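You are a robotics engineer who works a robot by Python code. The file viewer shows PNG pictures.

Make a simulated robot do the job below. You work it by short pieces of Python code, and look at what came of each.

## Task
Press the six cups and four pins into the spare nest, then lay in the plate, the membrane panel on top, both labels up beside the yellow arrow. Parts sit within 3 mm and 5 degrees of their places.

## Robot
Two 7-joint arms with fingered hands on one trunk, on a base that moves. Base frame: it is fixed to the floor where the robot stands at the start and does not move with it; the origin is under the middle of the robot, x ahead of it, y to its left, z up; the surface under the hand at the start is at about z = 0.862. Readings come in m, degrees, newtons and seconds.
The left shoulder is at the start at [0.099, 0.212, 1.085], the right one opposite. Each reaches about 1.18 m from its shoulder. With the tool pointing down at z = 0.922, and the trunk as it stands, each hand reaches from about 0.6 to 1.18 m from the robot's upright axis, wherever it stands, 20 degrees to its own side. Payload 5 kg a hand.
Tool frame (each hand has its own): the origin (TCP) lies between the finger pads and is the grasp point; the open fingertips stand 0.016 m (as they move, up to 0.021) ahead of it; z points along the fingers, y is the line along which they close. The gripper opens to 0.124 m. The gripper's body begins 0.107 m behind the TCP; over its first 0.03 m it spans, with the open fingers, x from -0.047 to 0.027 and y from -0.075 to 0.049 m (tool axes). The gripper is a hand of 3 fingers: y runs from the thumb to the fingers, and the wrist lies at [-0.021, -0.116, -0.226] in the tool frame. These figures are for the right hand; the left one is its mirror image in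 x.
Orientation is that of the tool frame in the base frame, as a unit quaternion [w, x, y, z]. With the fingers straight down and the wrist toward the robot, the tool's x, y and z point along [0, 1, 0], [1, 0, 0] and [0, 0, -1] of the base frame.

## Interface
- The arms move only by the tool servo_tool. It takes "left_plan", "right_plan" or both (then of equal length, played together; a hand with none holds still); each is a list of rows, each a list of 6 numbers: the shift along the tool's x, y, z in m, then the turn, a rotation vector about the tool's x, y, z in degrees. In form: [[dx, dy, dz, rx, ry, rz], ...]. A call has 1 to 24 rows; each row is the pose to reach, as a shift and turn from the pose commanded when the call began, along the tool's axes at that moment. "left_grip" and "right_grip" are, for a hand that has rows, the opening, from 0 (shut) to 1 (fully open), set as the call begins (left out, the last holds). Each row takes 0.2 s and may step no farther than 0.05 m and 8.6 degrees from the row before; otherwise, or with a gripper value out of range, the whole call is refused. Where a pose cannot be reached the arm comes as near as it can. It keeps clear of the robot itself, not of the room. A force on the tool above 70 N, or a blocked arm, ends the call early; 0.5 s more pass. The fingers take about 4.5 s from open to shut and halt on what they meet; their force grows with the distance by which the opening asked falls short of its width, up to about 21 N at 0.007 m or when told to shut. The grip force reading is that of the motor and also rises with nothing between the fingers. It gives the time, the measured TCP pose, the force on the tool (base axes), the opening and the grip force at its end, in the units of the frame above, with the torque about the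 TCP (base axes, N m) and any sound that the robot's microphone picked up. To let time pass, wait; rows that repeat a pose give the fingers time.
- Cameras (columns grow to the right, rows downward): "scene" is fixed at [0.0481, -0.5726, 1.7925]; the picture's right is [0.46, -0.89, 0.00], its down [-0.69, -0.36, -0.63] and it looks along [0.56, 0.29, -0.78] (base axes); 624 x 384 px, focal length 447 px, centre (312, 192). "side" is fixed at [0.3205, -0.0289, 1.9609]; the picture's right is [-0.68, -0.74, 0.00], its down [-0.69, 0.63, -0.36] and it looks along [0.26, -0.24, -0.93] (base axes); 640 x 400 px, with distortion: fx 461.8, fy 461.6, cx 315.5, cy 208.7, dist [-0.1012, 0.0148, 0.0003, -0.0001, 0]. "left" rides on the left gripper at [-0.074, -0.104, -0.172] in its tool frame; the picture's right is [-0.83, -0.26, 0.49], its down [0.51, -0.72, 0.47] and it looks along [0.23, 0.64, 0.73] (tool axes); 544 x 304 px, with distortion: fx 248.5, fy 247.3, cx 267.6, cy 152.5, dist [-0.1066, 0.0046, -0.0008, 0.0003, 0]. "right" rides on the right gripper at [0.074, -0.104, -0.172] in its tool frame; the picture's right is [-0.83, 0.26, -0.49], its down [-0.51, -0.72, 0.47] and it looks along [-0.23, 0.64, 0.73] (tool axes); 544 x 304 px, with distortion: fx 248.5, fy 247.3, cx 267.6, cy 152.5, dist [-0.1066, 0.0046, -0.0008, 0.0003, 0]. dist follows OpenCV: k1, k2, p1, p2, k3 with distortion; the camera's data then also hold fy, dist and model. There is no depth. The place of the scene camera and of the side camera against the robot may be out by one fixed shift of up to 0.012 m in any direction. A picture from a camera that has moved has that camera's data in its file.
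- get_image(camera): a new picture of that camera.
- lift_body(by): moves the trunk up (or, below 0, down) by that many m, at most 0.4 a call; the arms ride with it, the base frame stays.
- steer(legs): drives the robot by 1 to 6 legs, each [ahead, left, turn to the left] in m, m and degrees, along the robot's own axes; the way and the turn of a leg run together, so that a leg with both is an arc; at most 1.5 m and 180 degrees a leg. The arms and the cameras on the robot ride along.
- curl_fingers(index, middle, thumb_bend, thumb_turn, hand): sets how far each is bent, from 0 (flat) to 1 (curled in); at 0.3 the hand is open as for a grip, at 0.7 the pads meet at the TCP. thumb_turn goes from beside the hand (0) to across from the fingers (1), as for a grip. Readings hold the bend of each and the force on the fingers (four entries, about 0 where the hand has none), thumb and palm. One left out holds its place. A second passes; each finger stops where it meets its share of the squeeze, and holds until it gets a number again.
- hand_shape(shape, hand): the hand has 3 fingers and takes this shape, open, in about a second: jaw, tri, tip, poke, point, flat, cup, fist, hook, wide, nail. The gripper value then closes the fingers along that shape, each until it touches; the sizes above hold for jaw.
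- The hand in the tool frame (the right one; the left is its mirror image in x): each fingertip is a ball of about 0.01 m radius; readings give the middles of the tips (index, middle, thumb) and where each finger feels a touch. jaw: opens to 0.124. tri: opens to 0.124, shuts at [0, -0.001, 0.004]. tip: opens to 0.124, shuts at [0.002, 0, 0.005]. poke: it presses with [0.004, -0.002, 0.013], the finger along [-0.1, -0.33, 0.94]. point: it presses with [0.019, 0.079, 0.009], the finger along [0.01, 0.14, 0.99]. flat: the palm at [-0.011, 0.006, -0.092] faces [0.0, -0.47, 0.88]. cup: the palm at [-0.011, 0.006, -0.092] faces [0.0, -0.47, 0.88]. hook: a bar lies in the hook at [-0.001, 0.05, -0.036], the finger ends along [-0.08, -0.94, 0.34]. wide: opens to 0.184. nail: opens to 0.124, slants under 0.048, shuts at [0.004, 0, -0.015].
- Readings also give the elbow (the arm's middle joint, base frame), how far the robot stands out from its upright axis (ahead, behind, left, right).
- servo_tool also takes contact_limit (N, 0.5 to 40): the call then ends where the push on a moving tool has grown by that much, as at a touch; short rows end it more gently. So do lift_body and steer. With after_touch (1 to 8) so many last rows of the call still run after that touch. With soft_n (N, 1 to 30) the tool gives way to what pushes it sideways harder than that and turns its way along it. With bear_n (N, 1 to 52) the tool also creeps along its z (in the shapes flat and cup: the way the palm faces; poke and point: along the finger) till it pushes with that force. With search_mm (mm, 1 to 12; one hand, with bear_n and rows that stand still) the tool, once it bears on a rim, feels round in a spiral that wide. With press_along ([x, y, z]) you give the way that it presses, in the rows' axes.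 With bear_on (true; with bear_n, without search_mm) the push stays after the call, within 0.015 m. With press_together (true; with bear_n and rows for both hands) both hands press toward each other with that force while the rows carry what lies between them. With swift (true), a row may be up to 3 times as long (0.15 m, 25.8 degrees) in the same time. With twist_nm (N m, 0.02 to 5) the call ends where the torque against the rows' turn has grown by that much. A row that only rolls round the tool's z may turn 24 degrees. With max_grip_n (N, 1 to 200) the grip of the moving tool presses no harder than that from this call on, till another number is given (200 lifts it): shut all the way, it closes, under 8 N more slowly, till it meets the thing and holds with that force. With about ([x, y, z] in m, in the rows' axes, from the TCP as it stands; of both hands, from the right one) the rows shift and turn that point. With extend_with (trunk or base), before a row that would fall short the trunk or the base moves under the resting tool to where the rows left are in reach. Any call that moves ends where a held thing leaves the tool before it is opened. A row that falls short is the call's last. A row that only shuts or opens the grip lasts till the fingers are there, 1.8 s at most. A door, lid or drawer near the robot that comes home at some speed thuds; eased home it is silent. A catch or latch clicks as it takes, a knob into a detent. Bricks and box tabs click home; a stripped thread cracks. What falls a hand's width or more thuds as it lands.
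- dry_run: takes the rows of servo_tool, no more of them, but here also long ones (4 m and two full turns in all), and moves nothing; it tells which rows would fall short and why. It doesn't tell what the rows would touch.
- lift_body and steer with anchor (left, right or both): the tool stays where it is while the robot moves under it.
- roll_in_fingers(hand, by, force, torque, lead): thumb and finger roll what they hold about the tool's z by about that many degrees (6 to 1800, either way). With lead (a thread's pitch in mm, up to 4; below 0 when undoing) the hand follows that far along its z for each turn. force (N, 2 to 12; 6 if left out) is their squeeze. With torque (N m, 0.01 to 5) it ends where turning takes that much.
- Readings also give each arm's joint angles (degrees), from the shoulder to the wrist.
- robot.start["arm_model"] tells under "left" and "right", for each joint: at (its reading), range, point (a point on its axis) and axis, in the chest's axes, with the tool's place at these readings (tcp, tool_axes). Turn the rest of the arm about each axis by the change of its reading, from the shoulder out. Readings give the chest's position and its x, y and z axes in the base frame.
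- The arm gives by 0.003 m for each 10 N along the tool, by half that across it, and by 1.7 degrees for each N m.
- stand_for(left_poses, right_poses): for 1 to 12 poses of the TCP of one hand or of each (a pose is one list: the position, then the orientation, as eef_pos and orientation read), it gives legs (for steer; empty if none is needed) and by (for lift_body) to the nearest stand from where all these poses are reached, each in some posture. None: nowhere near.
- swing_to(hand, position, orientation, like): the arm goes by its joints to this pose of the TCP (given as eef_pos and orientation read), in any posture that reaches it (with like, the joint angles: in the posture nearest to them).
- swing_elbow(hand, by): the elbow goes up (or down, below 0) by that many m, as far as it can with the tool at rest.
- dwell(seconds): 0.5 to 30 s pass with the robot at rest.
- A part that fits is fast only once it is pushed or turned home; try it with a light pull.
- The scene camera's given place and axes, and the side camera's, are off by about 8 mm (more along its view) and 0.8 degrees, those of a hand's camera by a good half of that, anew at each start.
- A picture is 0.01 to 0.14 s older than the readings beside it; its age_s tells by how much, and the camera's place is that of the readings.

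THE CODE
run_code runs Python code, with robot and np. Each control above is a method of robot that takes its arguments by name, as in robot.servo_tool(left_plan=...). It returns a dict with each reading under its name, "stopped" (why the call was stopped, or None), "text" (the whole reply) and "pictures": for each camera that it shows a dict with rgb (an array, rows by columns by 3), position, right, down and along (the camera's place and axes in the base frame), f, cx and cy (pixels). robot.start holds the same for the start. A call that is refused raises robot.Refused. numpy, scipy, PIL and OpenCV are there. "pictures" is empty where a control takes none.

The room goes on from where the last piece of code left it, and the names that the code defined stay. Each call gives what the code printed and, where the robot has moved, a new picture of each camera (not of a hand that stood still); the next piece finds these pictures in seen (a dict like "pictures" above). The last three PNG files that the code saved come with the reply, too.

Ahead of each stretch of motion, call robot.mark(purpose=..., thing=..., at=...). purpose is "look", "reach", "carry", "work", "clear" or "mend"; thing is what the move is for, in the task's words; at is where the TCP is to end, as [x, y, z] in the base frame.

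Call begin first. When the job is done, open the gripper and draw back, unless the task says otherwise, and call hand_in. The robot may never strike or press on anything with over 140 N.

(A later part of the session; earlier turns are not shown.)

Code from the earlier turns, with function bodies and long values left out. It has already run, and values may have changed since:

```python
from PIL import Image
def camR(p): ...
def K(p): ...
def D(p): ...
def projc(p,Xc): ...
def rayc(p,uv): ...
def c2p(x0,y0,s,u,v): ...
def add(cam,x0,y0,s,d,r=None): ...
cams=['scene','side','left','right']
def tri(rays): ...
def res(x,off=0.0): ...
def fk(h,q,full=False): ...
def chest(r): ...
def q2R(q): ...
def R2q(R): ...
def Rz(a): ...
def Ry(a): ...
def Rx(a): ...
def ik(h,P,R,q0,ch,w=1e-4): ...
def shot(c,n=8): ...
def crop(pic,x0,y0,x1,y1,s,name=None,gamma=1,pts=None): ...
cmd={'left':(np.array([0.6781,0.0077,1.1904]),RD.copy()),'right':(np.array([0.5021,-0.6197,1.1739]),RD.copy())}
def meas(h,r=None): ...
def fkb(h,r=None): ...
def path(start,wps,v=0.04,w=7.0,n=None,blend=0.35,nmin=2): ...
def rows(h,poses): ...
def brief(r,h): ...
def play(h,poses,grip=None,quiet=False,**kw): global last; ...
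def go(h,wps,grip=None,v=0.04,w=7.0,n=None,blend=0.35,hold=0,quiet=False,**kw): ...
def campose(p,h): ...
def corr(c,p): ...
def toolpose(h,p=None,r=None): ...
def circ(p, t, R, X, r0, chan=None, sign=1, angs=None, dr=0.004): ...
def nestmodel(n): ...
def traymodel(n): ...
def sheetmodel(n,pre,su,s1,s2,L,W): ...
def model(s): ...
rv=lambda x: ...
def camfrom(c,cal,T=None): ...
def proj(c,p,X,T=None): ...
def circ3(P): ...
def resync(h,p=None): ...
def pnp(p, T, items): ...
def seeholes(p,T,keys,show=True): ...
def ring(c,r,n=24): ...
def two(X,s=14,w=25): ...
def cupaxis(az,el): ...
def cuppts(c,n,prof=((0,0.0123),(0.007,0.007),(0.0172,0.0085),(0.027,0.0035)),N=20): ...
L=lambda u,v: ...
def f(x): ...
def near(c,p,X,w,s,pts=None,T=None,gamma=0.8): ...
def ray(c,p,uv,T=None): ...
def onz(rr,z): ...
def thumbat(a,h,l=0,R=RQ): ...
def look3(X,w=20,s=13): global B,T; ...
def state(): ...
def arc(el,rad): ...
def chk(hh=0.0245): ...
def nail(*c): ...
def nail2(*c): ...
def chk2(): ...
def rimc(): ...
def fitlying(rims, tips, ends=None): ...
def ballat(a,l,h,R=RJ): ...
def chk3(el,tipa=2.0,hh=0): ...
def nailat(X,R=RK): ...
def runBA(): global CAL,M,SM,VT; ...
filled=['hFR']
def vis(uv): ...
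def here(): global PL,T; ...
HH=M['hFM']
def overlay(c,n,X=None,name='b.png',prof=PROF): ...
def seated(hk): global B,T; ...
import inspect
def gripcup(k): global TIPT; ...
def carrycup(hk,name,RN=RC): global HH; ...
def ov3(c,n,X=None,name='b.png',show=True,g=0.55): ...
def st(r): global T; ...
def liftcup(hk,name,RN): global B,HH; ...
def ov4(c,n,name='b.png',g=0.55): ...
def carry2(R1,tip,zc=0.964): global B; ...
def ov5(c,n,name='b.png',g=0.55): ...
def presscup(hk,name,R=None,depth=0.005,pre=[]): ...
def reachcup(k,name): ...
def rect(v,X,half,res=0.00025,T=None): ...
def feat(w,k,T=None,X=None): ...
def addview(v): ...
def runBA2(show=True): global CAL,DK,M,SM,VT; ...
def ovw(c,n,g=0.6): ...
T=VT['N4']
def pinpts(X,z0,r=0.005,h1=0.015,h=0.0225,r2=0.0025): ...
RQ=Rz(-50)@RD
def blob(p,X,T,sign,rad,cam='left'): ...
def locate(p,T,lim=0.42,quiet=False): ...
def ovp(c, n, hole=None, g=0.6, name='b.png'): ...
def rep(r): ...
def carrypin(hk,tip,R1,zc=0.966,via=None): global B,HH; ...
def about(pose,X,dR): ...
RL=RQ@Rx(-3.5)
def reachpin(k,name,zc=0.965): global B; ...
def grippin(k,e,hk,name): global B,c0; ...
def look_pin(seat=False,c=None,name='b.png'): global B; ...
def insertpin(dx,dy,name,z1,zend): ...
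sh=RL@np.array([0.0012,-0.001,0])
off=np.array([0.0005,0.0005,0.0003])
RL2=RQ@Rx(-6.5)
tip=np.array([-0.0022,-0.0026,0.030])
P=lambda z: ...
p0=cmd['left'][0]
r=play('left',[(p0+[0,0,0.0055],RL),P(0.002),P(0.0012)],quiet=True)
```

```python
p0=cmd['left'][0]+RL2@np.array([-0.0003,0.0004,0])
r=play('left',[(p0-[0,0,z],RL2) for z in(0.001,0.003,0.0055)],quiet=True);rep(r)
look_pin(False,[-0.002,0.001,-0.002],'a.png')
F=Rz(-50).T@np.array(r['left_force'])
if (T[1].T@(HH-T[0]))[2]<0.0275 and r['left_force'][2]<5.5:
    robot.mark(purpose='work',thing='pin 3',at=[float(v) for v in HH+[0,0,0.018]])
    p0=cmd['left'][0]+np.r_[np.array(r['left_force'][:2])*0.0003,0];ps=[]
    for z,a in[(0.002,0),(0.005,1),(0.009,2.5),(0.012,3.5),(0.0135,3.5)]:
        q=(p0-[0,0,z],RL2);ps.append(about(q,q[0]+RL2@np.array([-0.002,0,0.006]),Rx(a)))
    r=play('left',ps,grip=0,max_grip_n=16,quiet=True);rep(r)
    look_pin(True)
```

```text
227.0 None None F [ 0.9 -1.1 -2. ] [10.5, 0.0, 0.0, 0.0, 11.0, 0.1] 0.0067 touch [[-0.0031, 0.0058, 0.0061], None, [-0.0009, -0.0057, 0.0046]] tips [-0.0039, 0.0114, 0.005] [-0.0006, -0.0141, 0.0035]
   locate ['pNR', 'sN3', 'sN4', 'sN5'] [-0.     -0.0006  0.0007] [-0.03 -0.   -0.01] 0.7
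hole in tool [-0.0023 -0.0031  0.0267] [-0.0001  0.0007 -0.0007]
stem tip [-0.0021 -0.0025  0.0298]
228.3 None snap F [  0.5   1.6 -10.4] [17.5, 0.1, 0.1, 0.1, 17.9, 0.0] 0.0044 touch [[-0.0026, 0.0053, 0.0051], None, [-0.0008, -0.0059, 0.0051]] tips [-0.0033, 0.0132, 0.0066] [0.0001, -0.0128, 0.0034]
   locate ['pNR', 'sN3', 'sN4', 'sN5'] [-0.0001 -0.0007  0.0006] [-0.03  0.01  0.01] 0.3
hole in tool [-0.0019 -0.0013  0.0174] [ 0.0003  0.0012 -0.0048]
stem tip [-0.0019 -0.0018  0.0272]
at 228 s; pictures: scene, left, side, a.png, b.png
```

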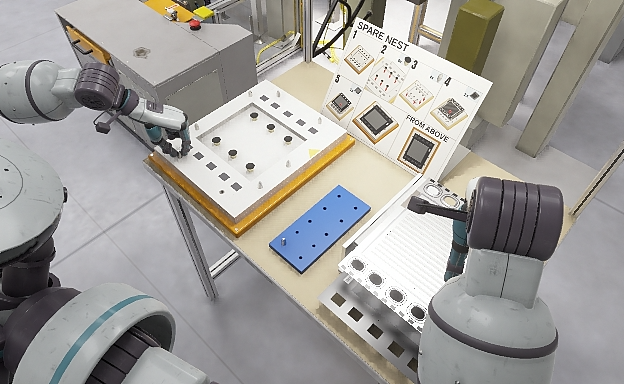

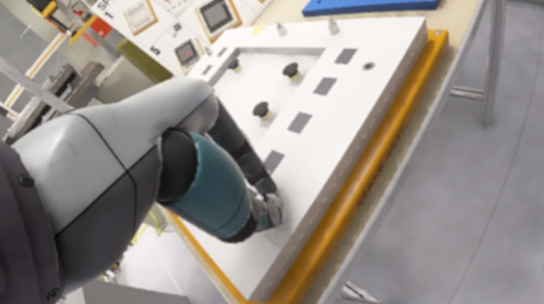

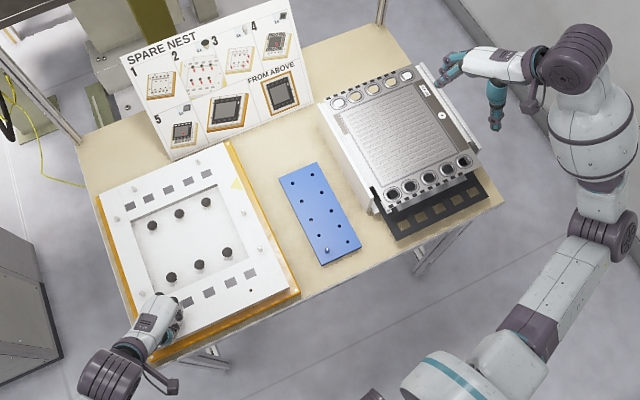

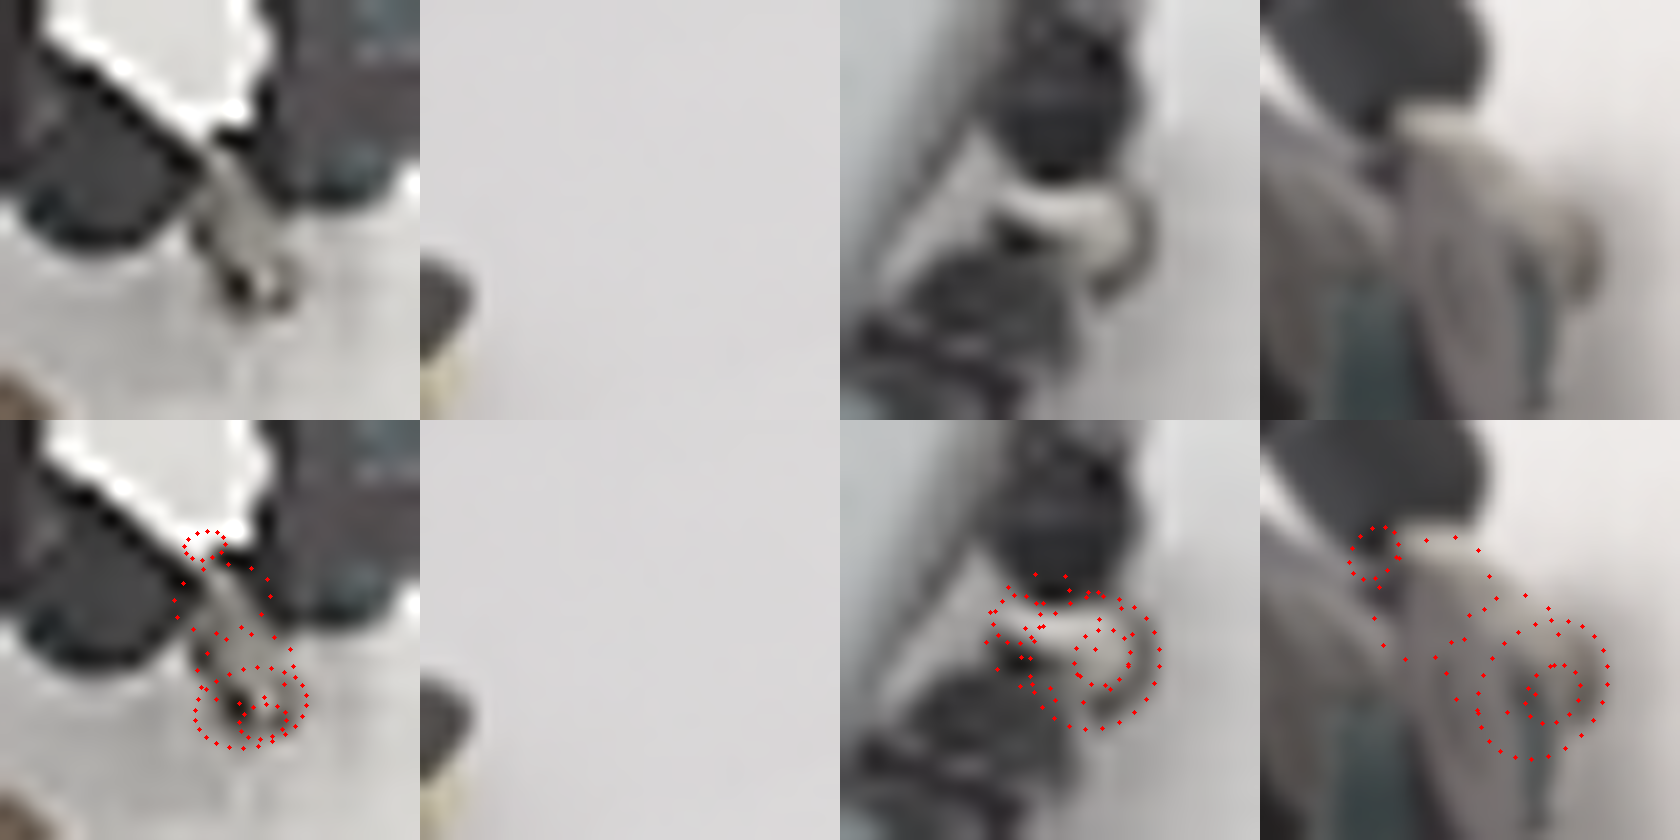

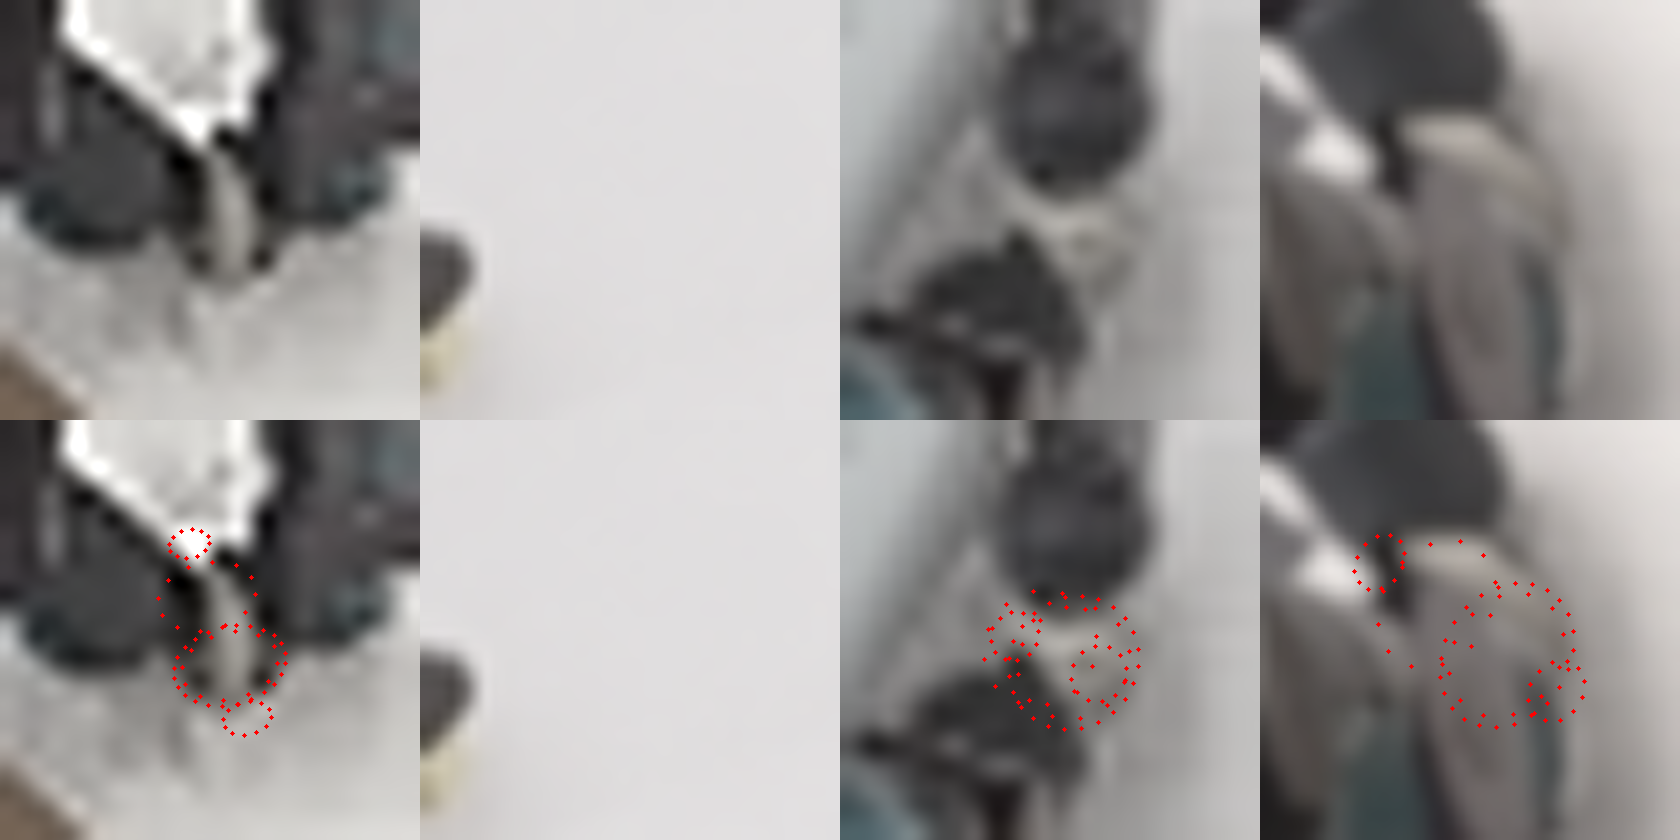

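```python
filled.append('pNL');ZG=0.8895
e=reachpin('p3','pin 4')
if np.abs(e[:2]).max()<0.003:
    r=grippin('p3',e,'pNR','pin 4')
    tc=r.get('left_touch')
    if tc and tc[0] and tc[2] and tc[0][1]-tc[2][1]>0.0095 and max(tc[0][2],tc[2][2])<0.008:
        OFFP=np.array([0.0007,0.0004,0.0]);tip=np.array([-0.0015,-0.0024,0.030])
        r=carrypin('pNR',tip,RL)
        ovp([-0.0015,-0.0003,-0.0017],[0,-0.065,1],HH,g=1.0)
```

```text
locate ['p2', 'p4'] [ 0.0002  0.0005 -0.0001] [ 0.   -0.    0.01] 0.3
error [0.0007 0.0006 0.0075] cmd-actual [ 0.0012 -0.     -0.0002]
234.2 None None F [ 0.8 -0.  -0.6] [0.1, 0.0, 0.0, 0.0, 0.2, 0.0] 0.0235 touch None tips [-0.002, 0.0222, 0.006] [0.0001, -0.0232, 0.0036]
235.7 None None F [ 0.3 -1.1 -0.4] [9.7, 0.0, 0.0, 0.0, 9.6, 0.0] 0.0064 touch [[-0.0021, 0.0035, 0.0062], None, [-0.0014, -0.0086, 0.0055]] tips [-0.0042, 0.0112, 0.0051] [-0.0003, -0.0168, 0.0029]
   locate ['p2', 'p4'] [-0.0002  0.0004 -0.0004] [ 0.01  0.   -0.  ] 0.3
top in tool [-0.0018 -0.0009 -0.0032] [0.0004 0.0001 0.0011]
stem tip [-0.0019 -0.0029  0.0287]
236.5 None None F [ 0.1  0.5 -0.1] [9.7, 0.0, 0.0, 0.0, 9.4, 0.0] 0.0064 touch [[-0.0029, 0.0041, 0.0065], None, [-0.001, -0.0077, 0.0062]] tips [-0.0042, 0.0112, 0.0051] [0.0001, -0.0141, 0.0034]
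239.7 None None F [-0.7 -0.1 -0.8] [9.8, 0.0, 0.0, 0.0, 9.5, 0.1] 0.0064 touch [[-0.0033, 0.0048, 0.0061], None, [-0.0016, -0.0077, 0.0058]] tips [-0.0042, 0.0112, 0.0051] [0.0001, -0.0141, 0.0034]
no features
hole in tool [-0.0014 -0.0022  0.0339] cmd-actual [0.0011 0.0002 0.0002]
stem tip [-0.0015 -0.0024  0.0302]
at 240 s; pictures: scene, left, side, a.png, b.png
```

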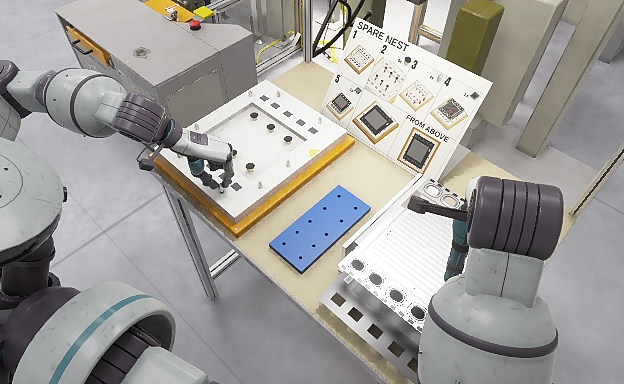

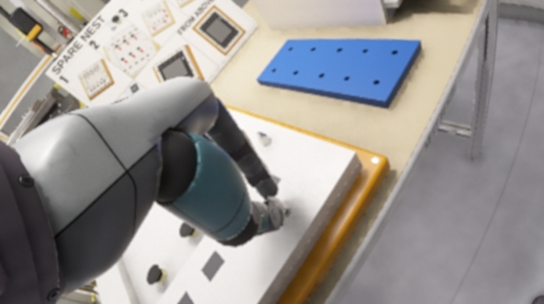

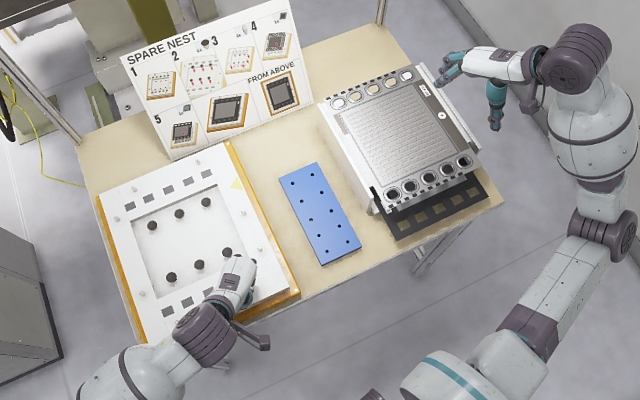

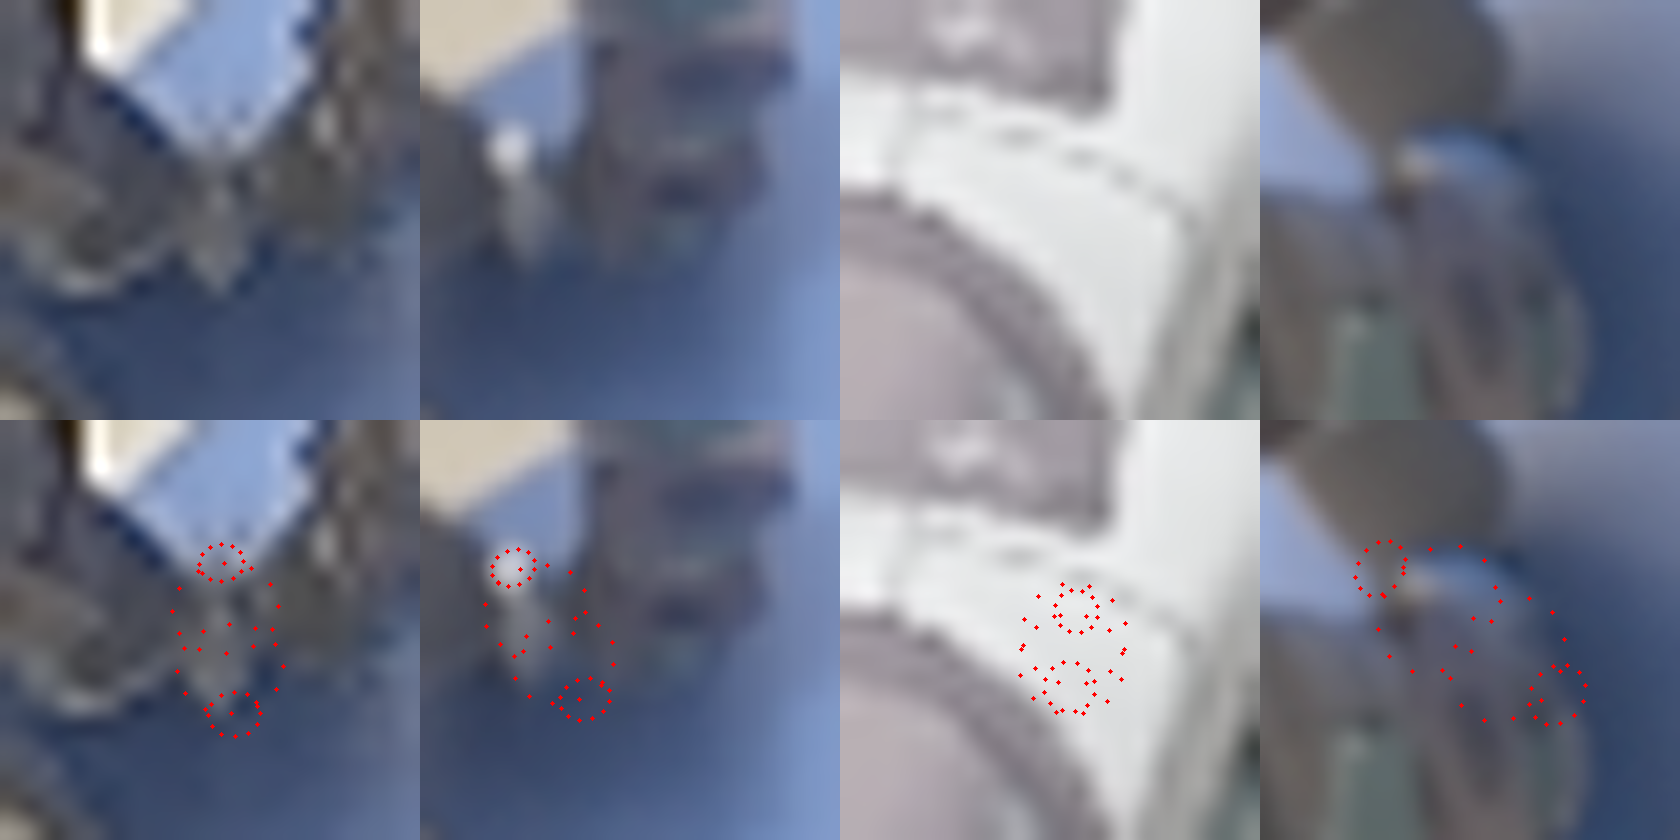

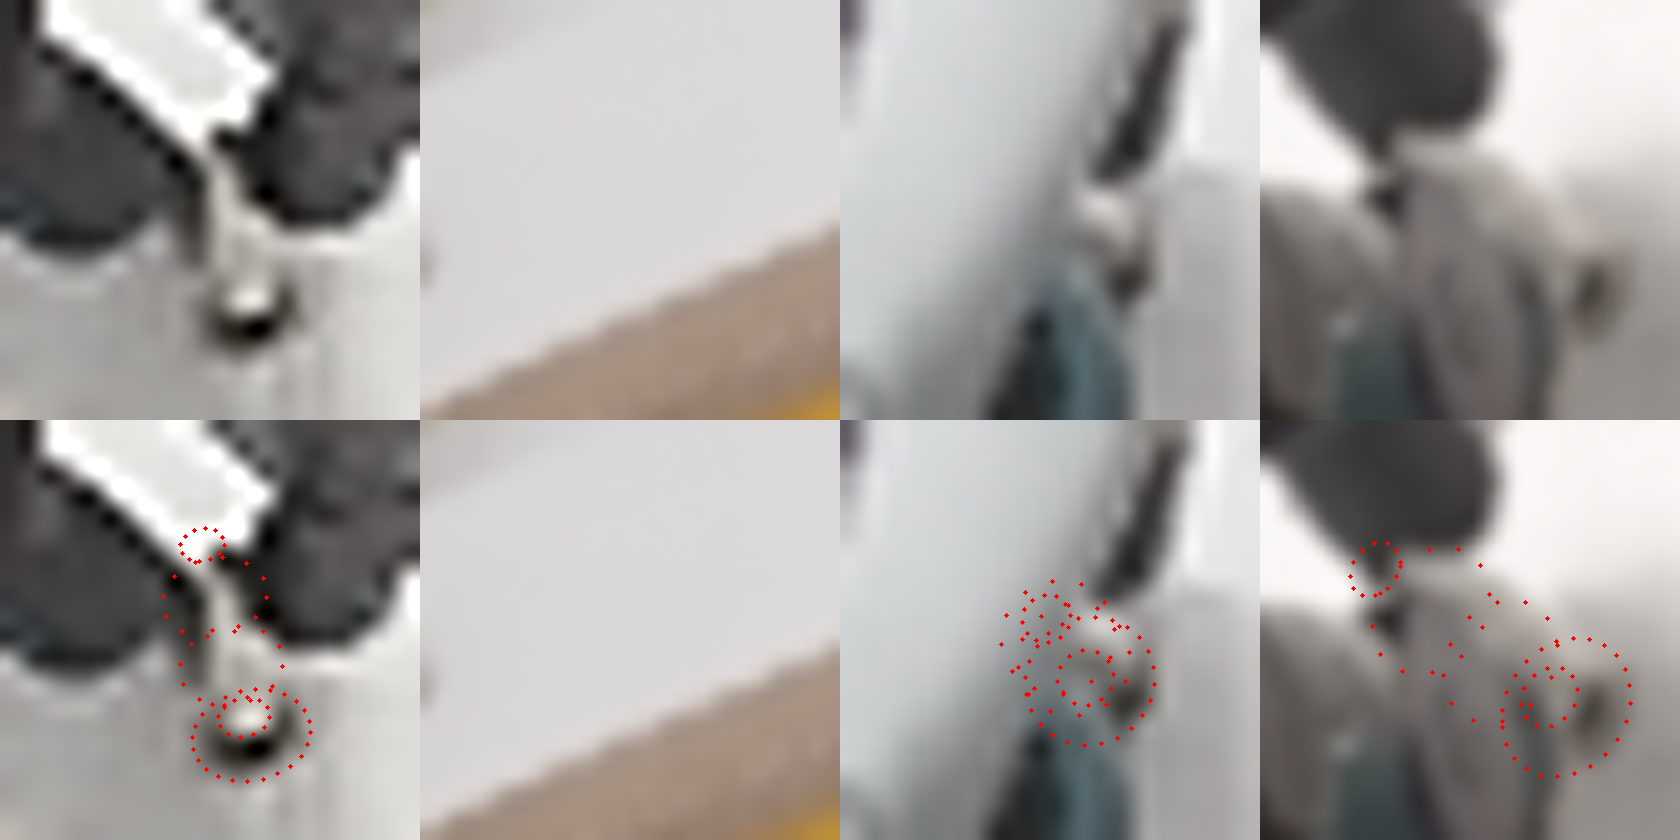

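```python
src=inspect.getsource(locate).replace('>0.29','>0.40').replace('0.0055 if k in intray else 0.009','0.011');exec(src)
here();h=T[1].T@(HH-T[0]);print(h)
p0=cmd['left'][0]+RL@np.array([0.001,-0.0003,0])
r=play('left',[(p0-[0,0,z],RL) for z in(0.0015,0.003)],quiet=True);rep(r)
look_pin(False,[-0.002,-0.0005,-0.002])
```

```text
locate ['p1', 'p2', 'p3', 'p4', 'c5'] [ 0.0002  0.0004 -0.001 ] [ 0.06 -0.01  0.  ] 0.4
[-0.0019 -0.002   0.0329]
240.5 None None F [-0.5 -0.6 -0.1] [9.9, 0.0, 0.1, 0.1, 9.5, 0.0] 0.0045 touch [[-0.0033, 0.0038, 0.0062], None, [-0.002, -0.0081, 0.0073]] tips [-0.0042, 0.0112, 0.0051] [-0.0004, -0.0153, 0.0035]
   locate ['p1', 'p2', 'p3', 'p4', 'c5', 'sN3'] [ 0.0001  0.0008 -0.0002] [ 0.16 -0.01 -0.04] 0.8
hole in tool [-0.0031 -0.0027  0.03  ] [-0.0001  0.0006  0.0009]
stem tip [-0.0022 -0.0024  0.0299]
at 241 s; pictures: scene, left, side, b.png
```

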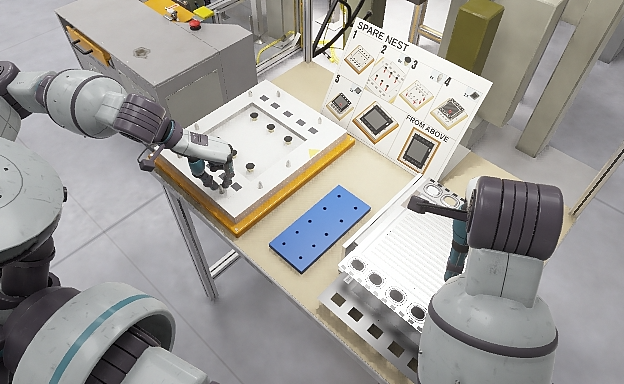

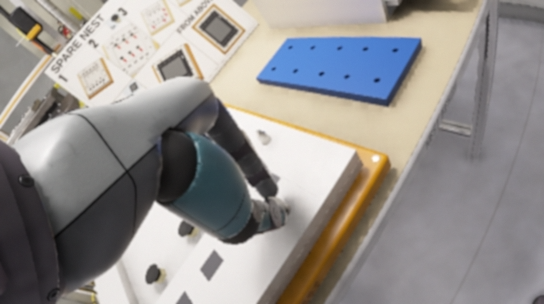

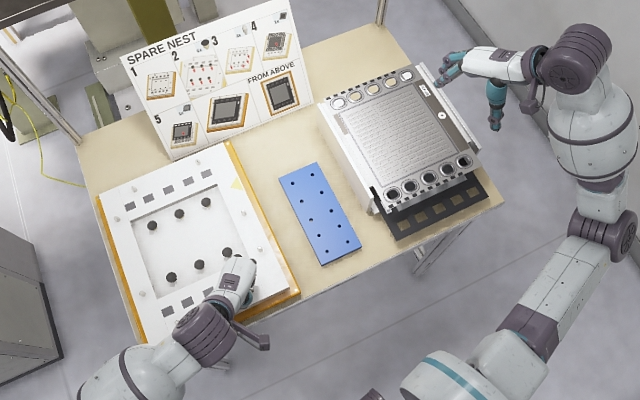

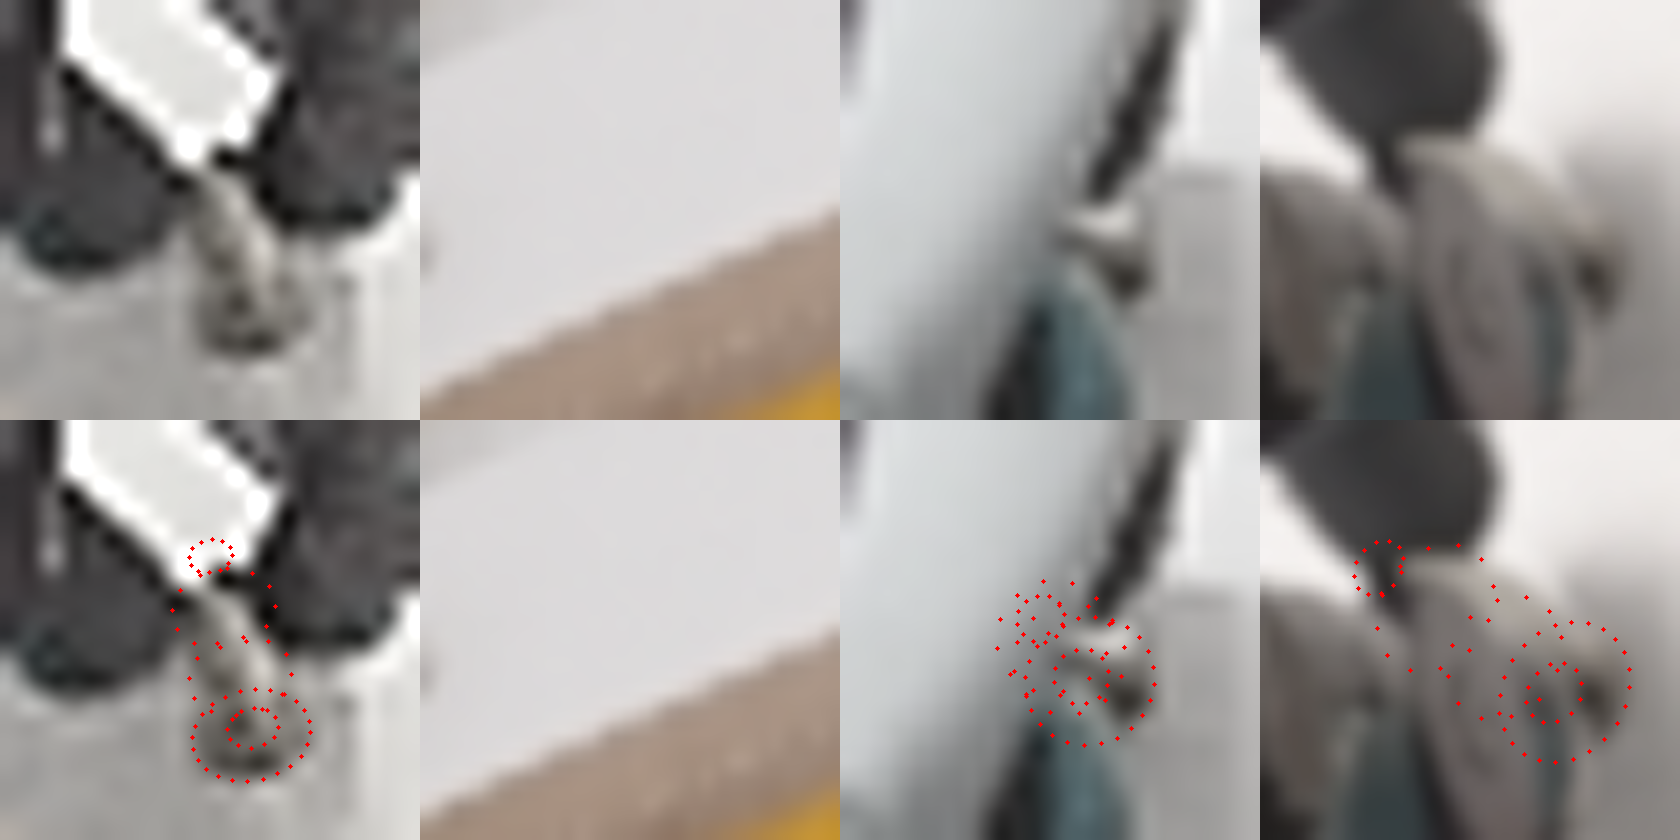

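```python
p0=cmd['left'][0]+RL@np.array([0,-0.0002,0])
r=play('left',[(p0-[0,0,z],RL) for z in(0.002,0.0045)],quiet=True);rep(r)
look_pin(False,[-0.002,-0.0005,-0.002],'a.png')
if (T[1].T@(HH-T[0]))[2]<0.0275 and r['left_force'][2]<5.5:
    robot.mark(purpose='work',thing='pin 4',at=[float(v) for v in HH+[0,0,0.018]])
    p0=cmd['left'][0]+np.r_[np.array(r['left_force'][:2])*0.0003,0];ps=[]
    for z,a in[(0.002,0),(0.005,0),(0.009,0.5),(0.012,1),(0.0135,1)]:
        q=(p0-[0,0,z],RL);ps.append(about(q,q[0]+RL@np.array([-0.002,0,0.006]),Rx(a)))
    r=play('left',ps,grip=0,max_grip_n=16,quiet=True);rep(r)
    look_pin(True)
```

```text
241.1 None None F [-0.1 -0.5 -8. ] [11.3, 0.0, 0.1, 0.1, 11.6, 0.0] 0.0045 touch [[-0.0031, 0.0041, 0.0056], None, [-0.0012, -0.0081, 0.0056]] tips [-0.0042, 0.0112, 0.0051] [-0.0004, -0.0153, 0.0035]
   locate ['p1', 'p2', 'p3', 'p4', 'c5', 'sN3'] [0.0003 0.0004 0.0001] [ 0.15 -0.01 -0.07] 0.7
hole in tool [-0.0036 -0.0016  0.029 ] [ 0.0002 -0.0004 -0.0025]
stem tip [-0.0022 -0.0025  0.0299]
at 241 s; pictures: scene, side, a.png
```

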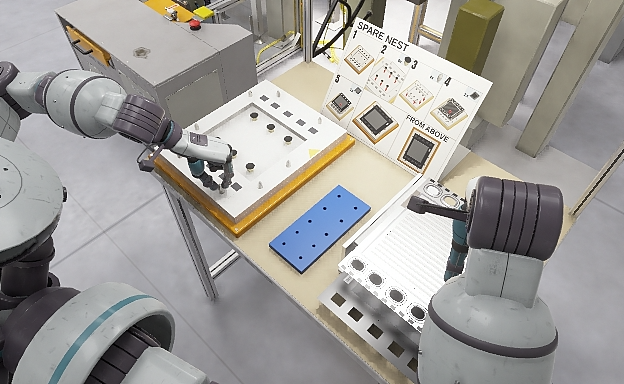

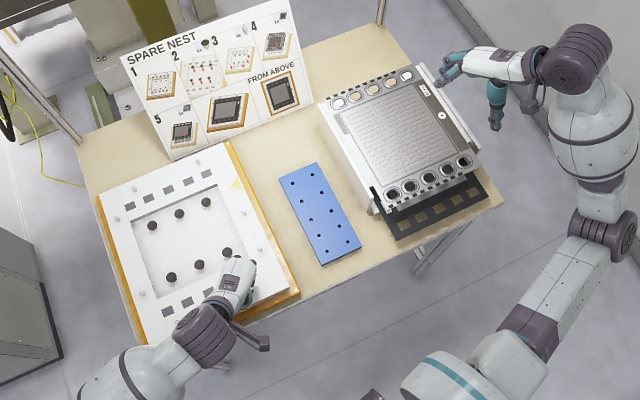

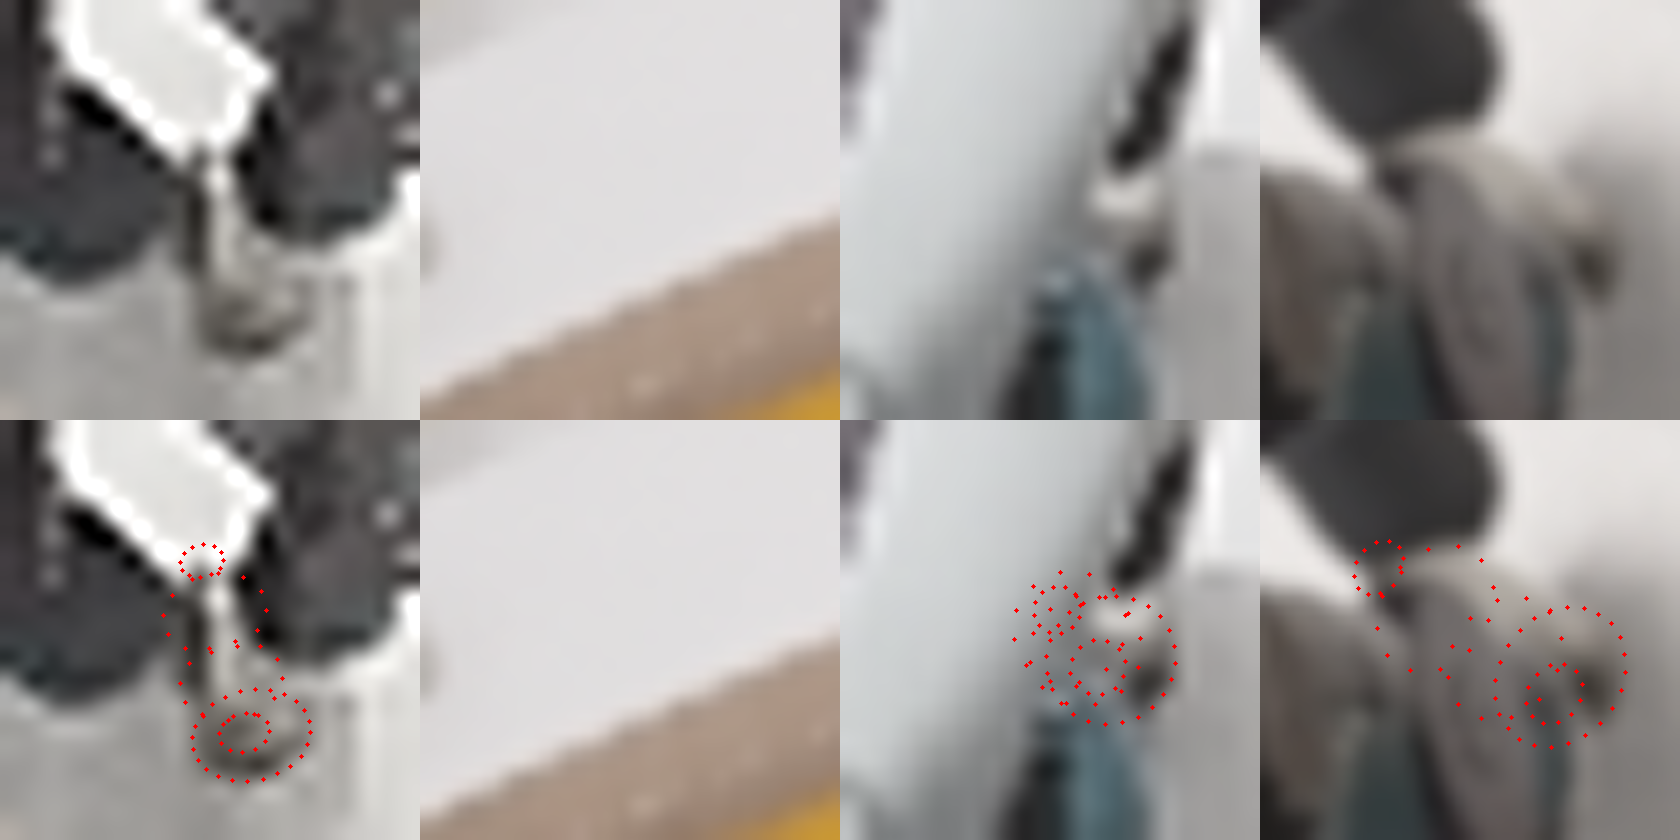

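```python
p0=cmd['left'][0];sh=RL@np.array([-0.0012,0.0005,0])
robot.mark(purpose='mend',thing='pin 4',at=[float(v) for v in HH+[0,0,0.025]])
r=play('left',[(p0+[0,0,0.0045],RL),(p0+sh+[0,0,0.006],RL),(p0+sh+[0,0,0.005],RL)],quiet=True);rep(r)
look_pin(False,[-0.002,-0.001,-0.002],'a.png')
```

```text
242.0 None None F [ 0.1 -0.5  1. ] [9.7, 0.1, 0.1, 0.0, 9.1, 0.0] 0.0045 touch [[-0.0029, 0.0041, 0.0055], None, [-0.0017, -0.0081, 0.0073]] tips [-0.0042, 0.0112, 0.0051] [-0.0004, -0.0153, 0.0035]
   locate ['p1', 'p2', 'p3', 'p4', 'c5', 'sN3'] [ 0.0001  0.0002 -0.0005] [ 0.14 -0.01 -0.05] 1.0
hole in tool [-0.002  -0.0027  0.0309] [0.0002 0.0003 0.0006]
stem tip [-0.0022 -0.0029  0.0299]
at 242 s; pictures: scene, side, a.png
```

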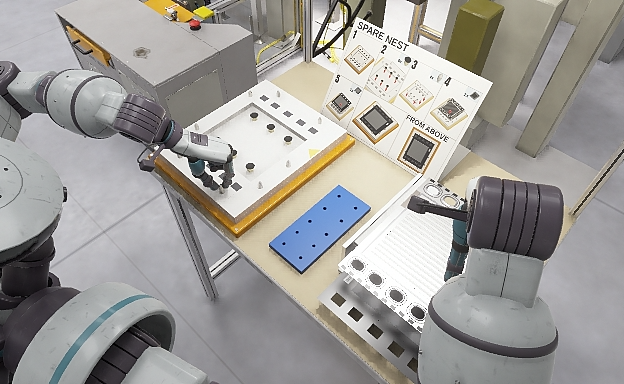

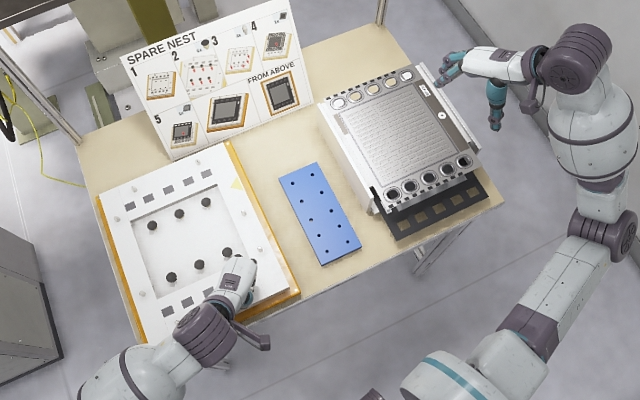

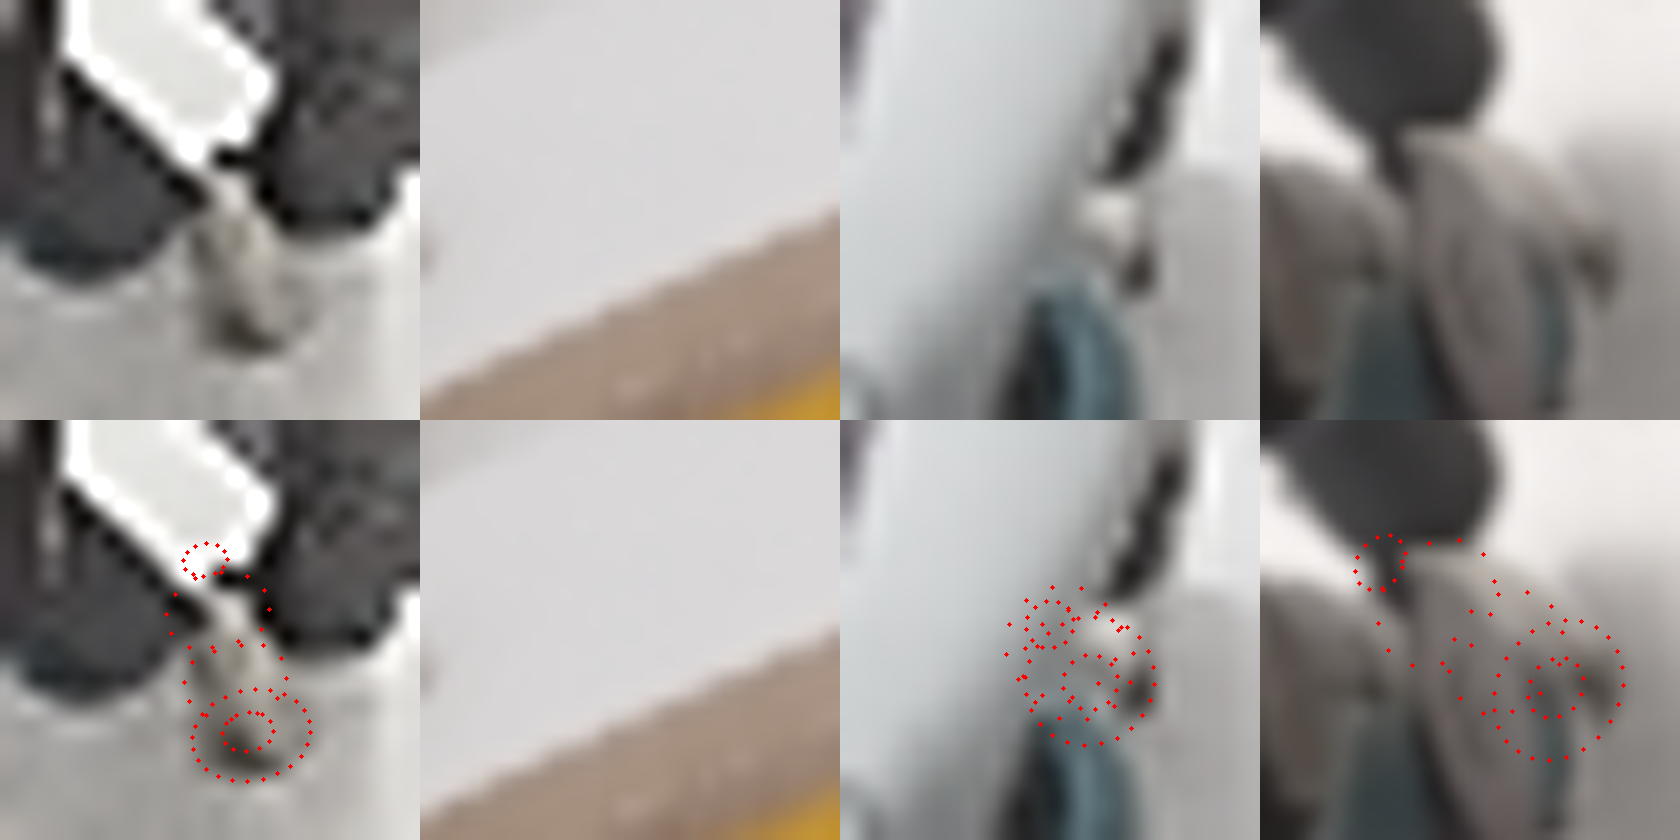

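```python
off=np.array([0.0002,0.0002,0.0005]);RL2=RQ@Rx(-2);tip=np.array([-0.0019,-0.0021,0.030])
P=lambda z:(HH+[0,0,z]+off-RL2@tip,RL2)
r=play('left',[P(0.001),P(0.0005),P(-0.0015),P(-0.004)],quiet=True);rep(r)
look_pin(False,[-0.002,-0.001,-0.002],'a.png')
if (T[1].T@(HH-T[0]))[2]<0.0277 and r['left_force'][2]<5.5:
    robot.mark(purpose='work',thing='pin 4',at=[float(v) for v in HH+[0,0,0.018]])
    p0=cmd['left'][0]+np.r_[np.array(r['left_force'][:2])*0.0003,0]
    r=play('left',[(p0-[0,0,z],RL2) for z in(0.002,0.005,0.009,0.0125,0.014)],grip=0,max_grip_n=16,quiet=True);rep(r)
    look_pin(True)
```

```text
243.0 None None F [ 0.5  0.3 -7.4] [11.3, 0.0, 0.1, 0.0, 11.7, 0.1] 0.0045 touch [[-0.0028, 0.0045, 0.0055], None, [-0.0008, -0.0071, 0.0056]] tips [-0.0042, 0.0112, 0.0051] [0.0001, -0.0144, 0.004]
   locate ['p1', 'p2', 'p3', 'p4', 'c5', 'sN3'] [ 0.0002 -0.     -0.0006] [ 0.2  -0.01 -0.08] 0.4
hole in tool [-0.002  -0.0019  0.0294] [ 0.0003  0.0001 -0.0029]
stem tip [-0.0021 -0.0021  0.03  ]
at 243 s; pictures: scene, side, a.png
```

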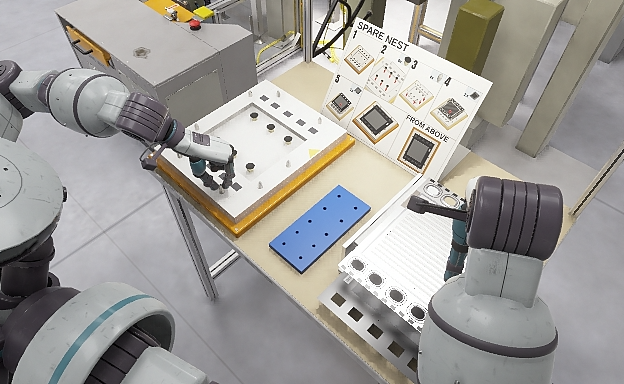

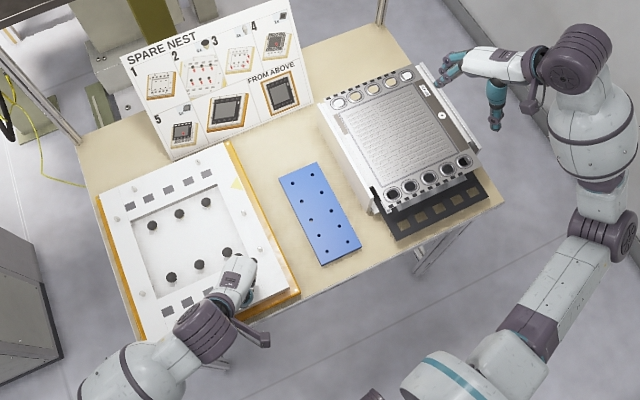

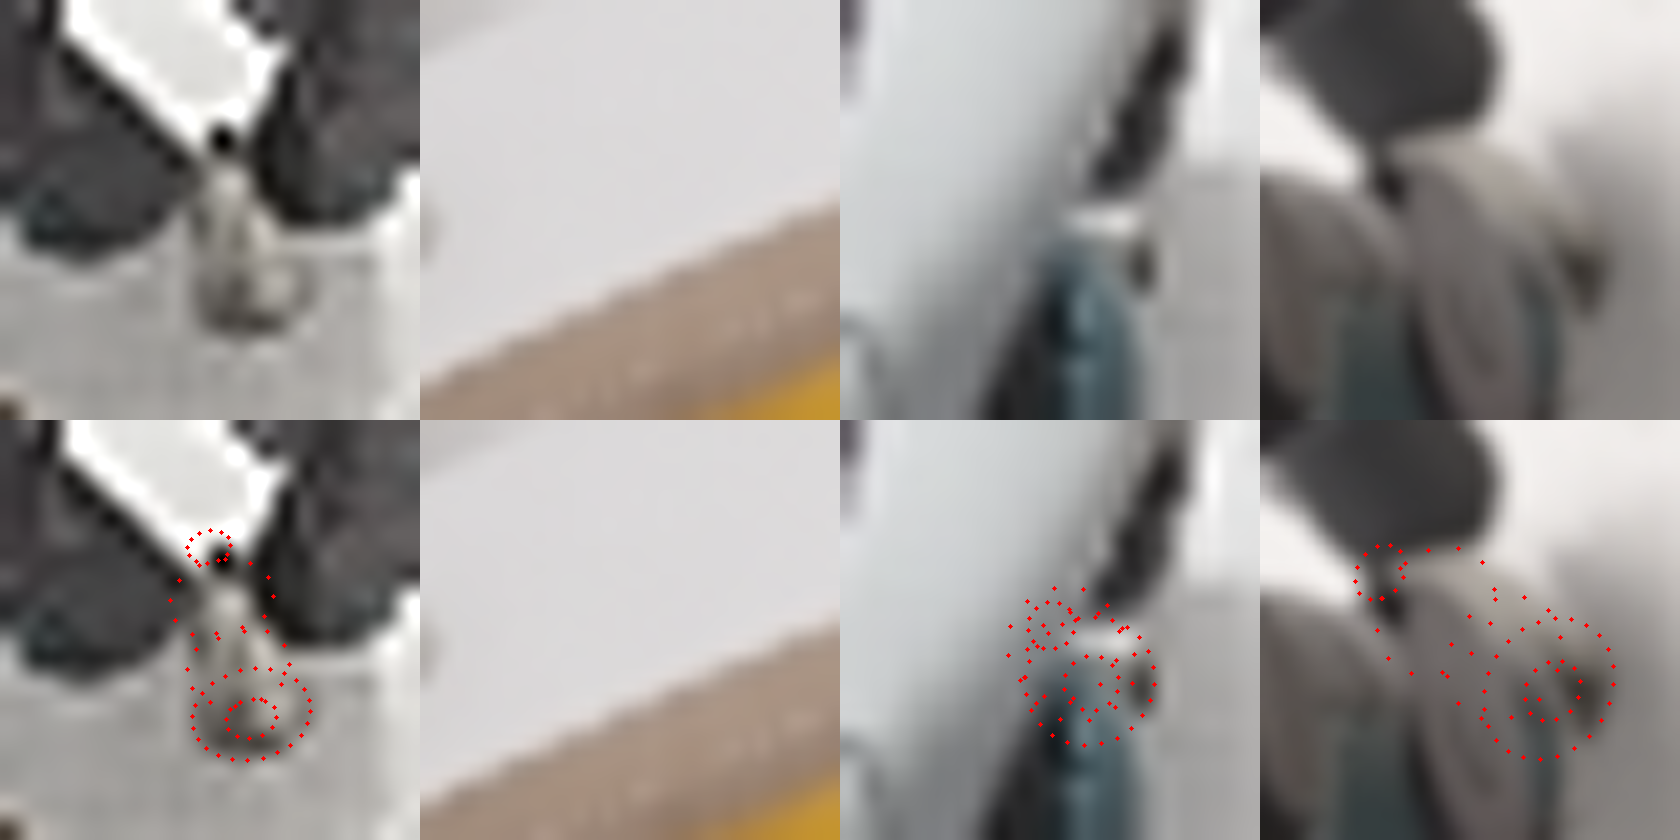

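```python
RL3=RQ@Rx(1);tip=np.array([-0.0015,-0.0007,0.030])
P=lambda z:(HH+[0,0,z]+off-RL3@tip,RL3)
p0=cmd['left'][0]
r=play('left',[(p0+[0,0,0.006],RL2),P(0.003),P(0.0025)],quiet=True);rep(r)
here();B={c:shot(c,16) for c in cams};print('hole in tool',T[1].T@(HH-T[0]),cmd['left'][0]-T[0])
ovp([-0.002,-0.0015,-0.002],[0.015,0.025,1],HH,g=1.0,name='a.png')
pts=np.vstack([ring(HH,0.007),ring(HH,0.004),ring(T[0]+T[1]@tip,0.0035)[::2]])
def enh(im): im=im.astype(float);lo,hi=np.percentile(im,[1,99]);return np.clip((im-lo)/(hi-lo)*255,0,255).astype(np.uint8)
Image.fromarray(np.vstack([np.hstack([enh(near('scene',B['scene'],HH,6,44,P_,None,1)),enh(near('side',B['side'],HH,6,44,P_,None,1)),enh(near('left',B['left'],HH,12,22,P_,T,1))]) for P_ in(None,pts)])).save('b.png')
```

```text
244.0 None None F [1.3 0.5 0.2] [10.0, 0.0, 0.1, 0.0, 9.3, 0.1] 0.0045 touch [[-0.0031, 0.004, 0.0059], None, [-0.0002, -0.0081, 0.0066]] tips [-0.0042, 0.0112, 0.0051] [0.0001, -0.0144, 0.004]
   locate ['p1', 'p2', 'p3', 'p4', 'c5', 'sN3'] [-0.0003 -0.0001 -0.0005] [ 0.08  0.   -0.11] 0.9
hole in tool [-0.0013 -0.0007  0.0321] [0.0003 0.0003 0.0009]
stem tip [-0.0015 -0.0007  0.03  ]
scene origin 215 185 scale 44
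side origin 244 283 scale 44
left origin 270 197 scale 22
scene origin 215 185 scale 44
side origin 244 283 scale 44
left origin 270 197 scale 22
at 244 s; pictures: scene, left, side, a.png, b.png
```

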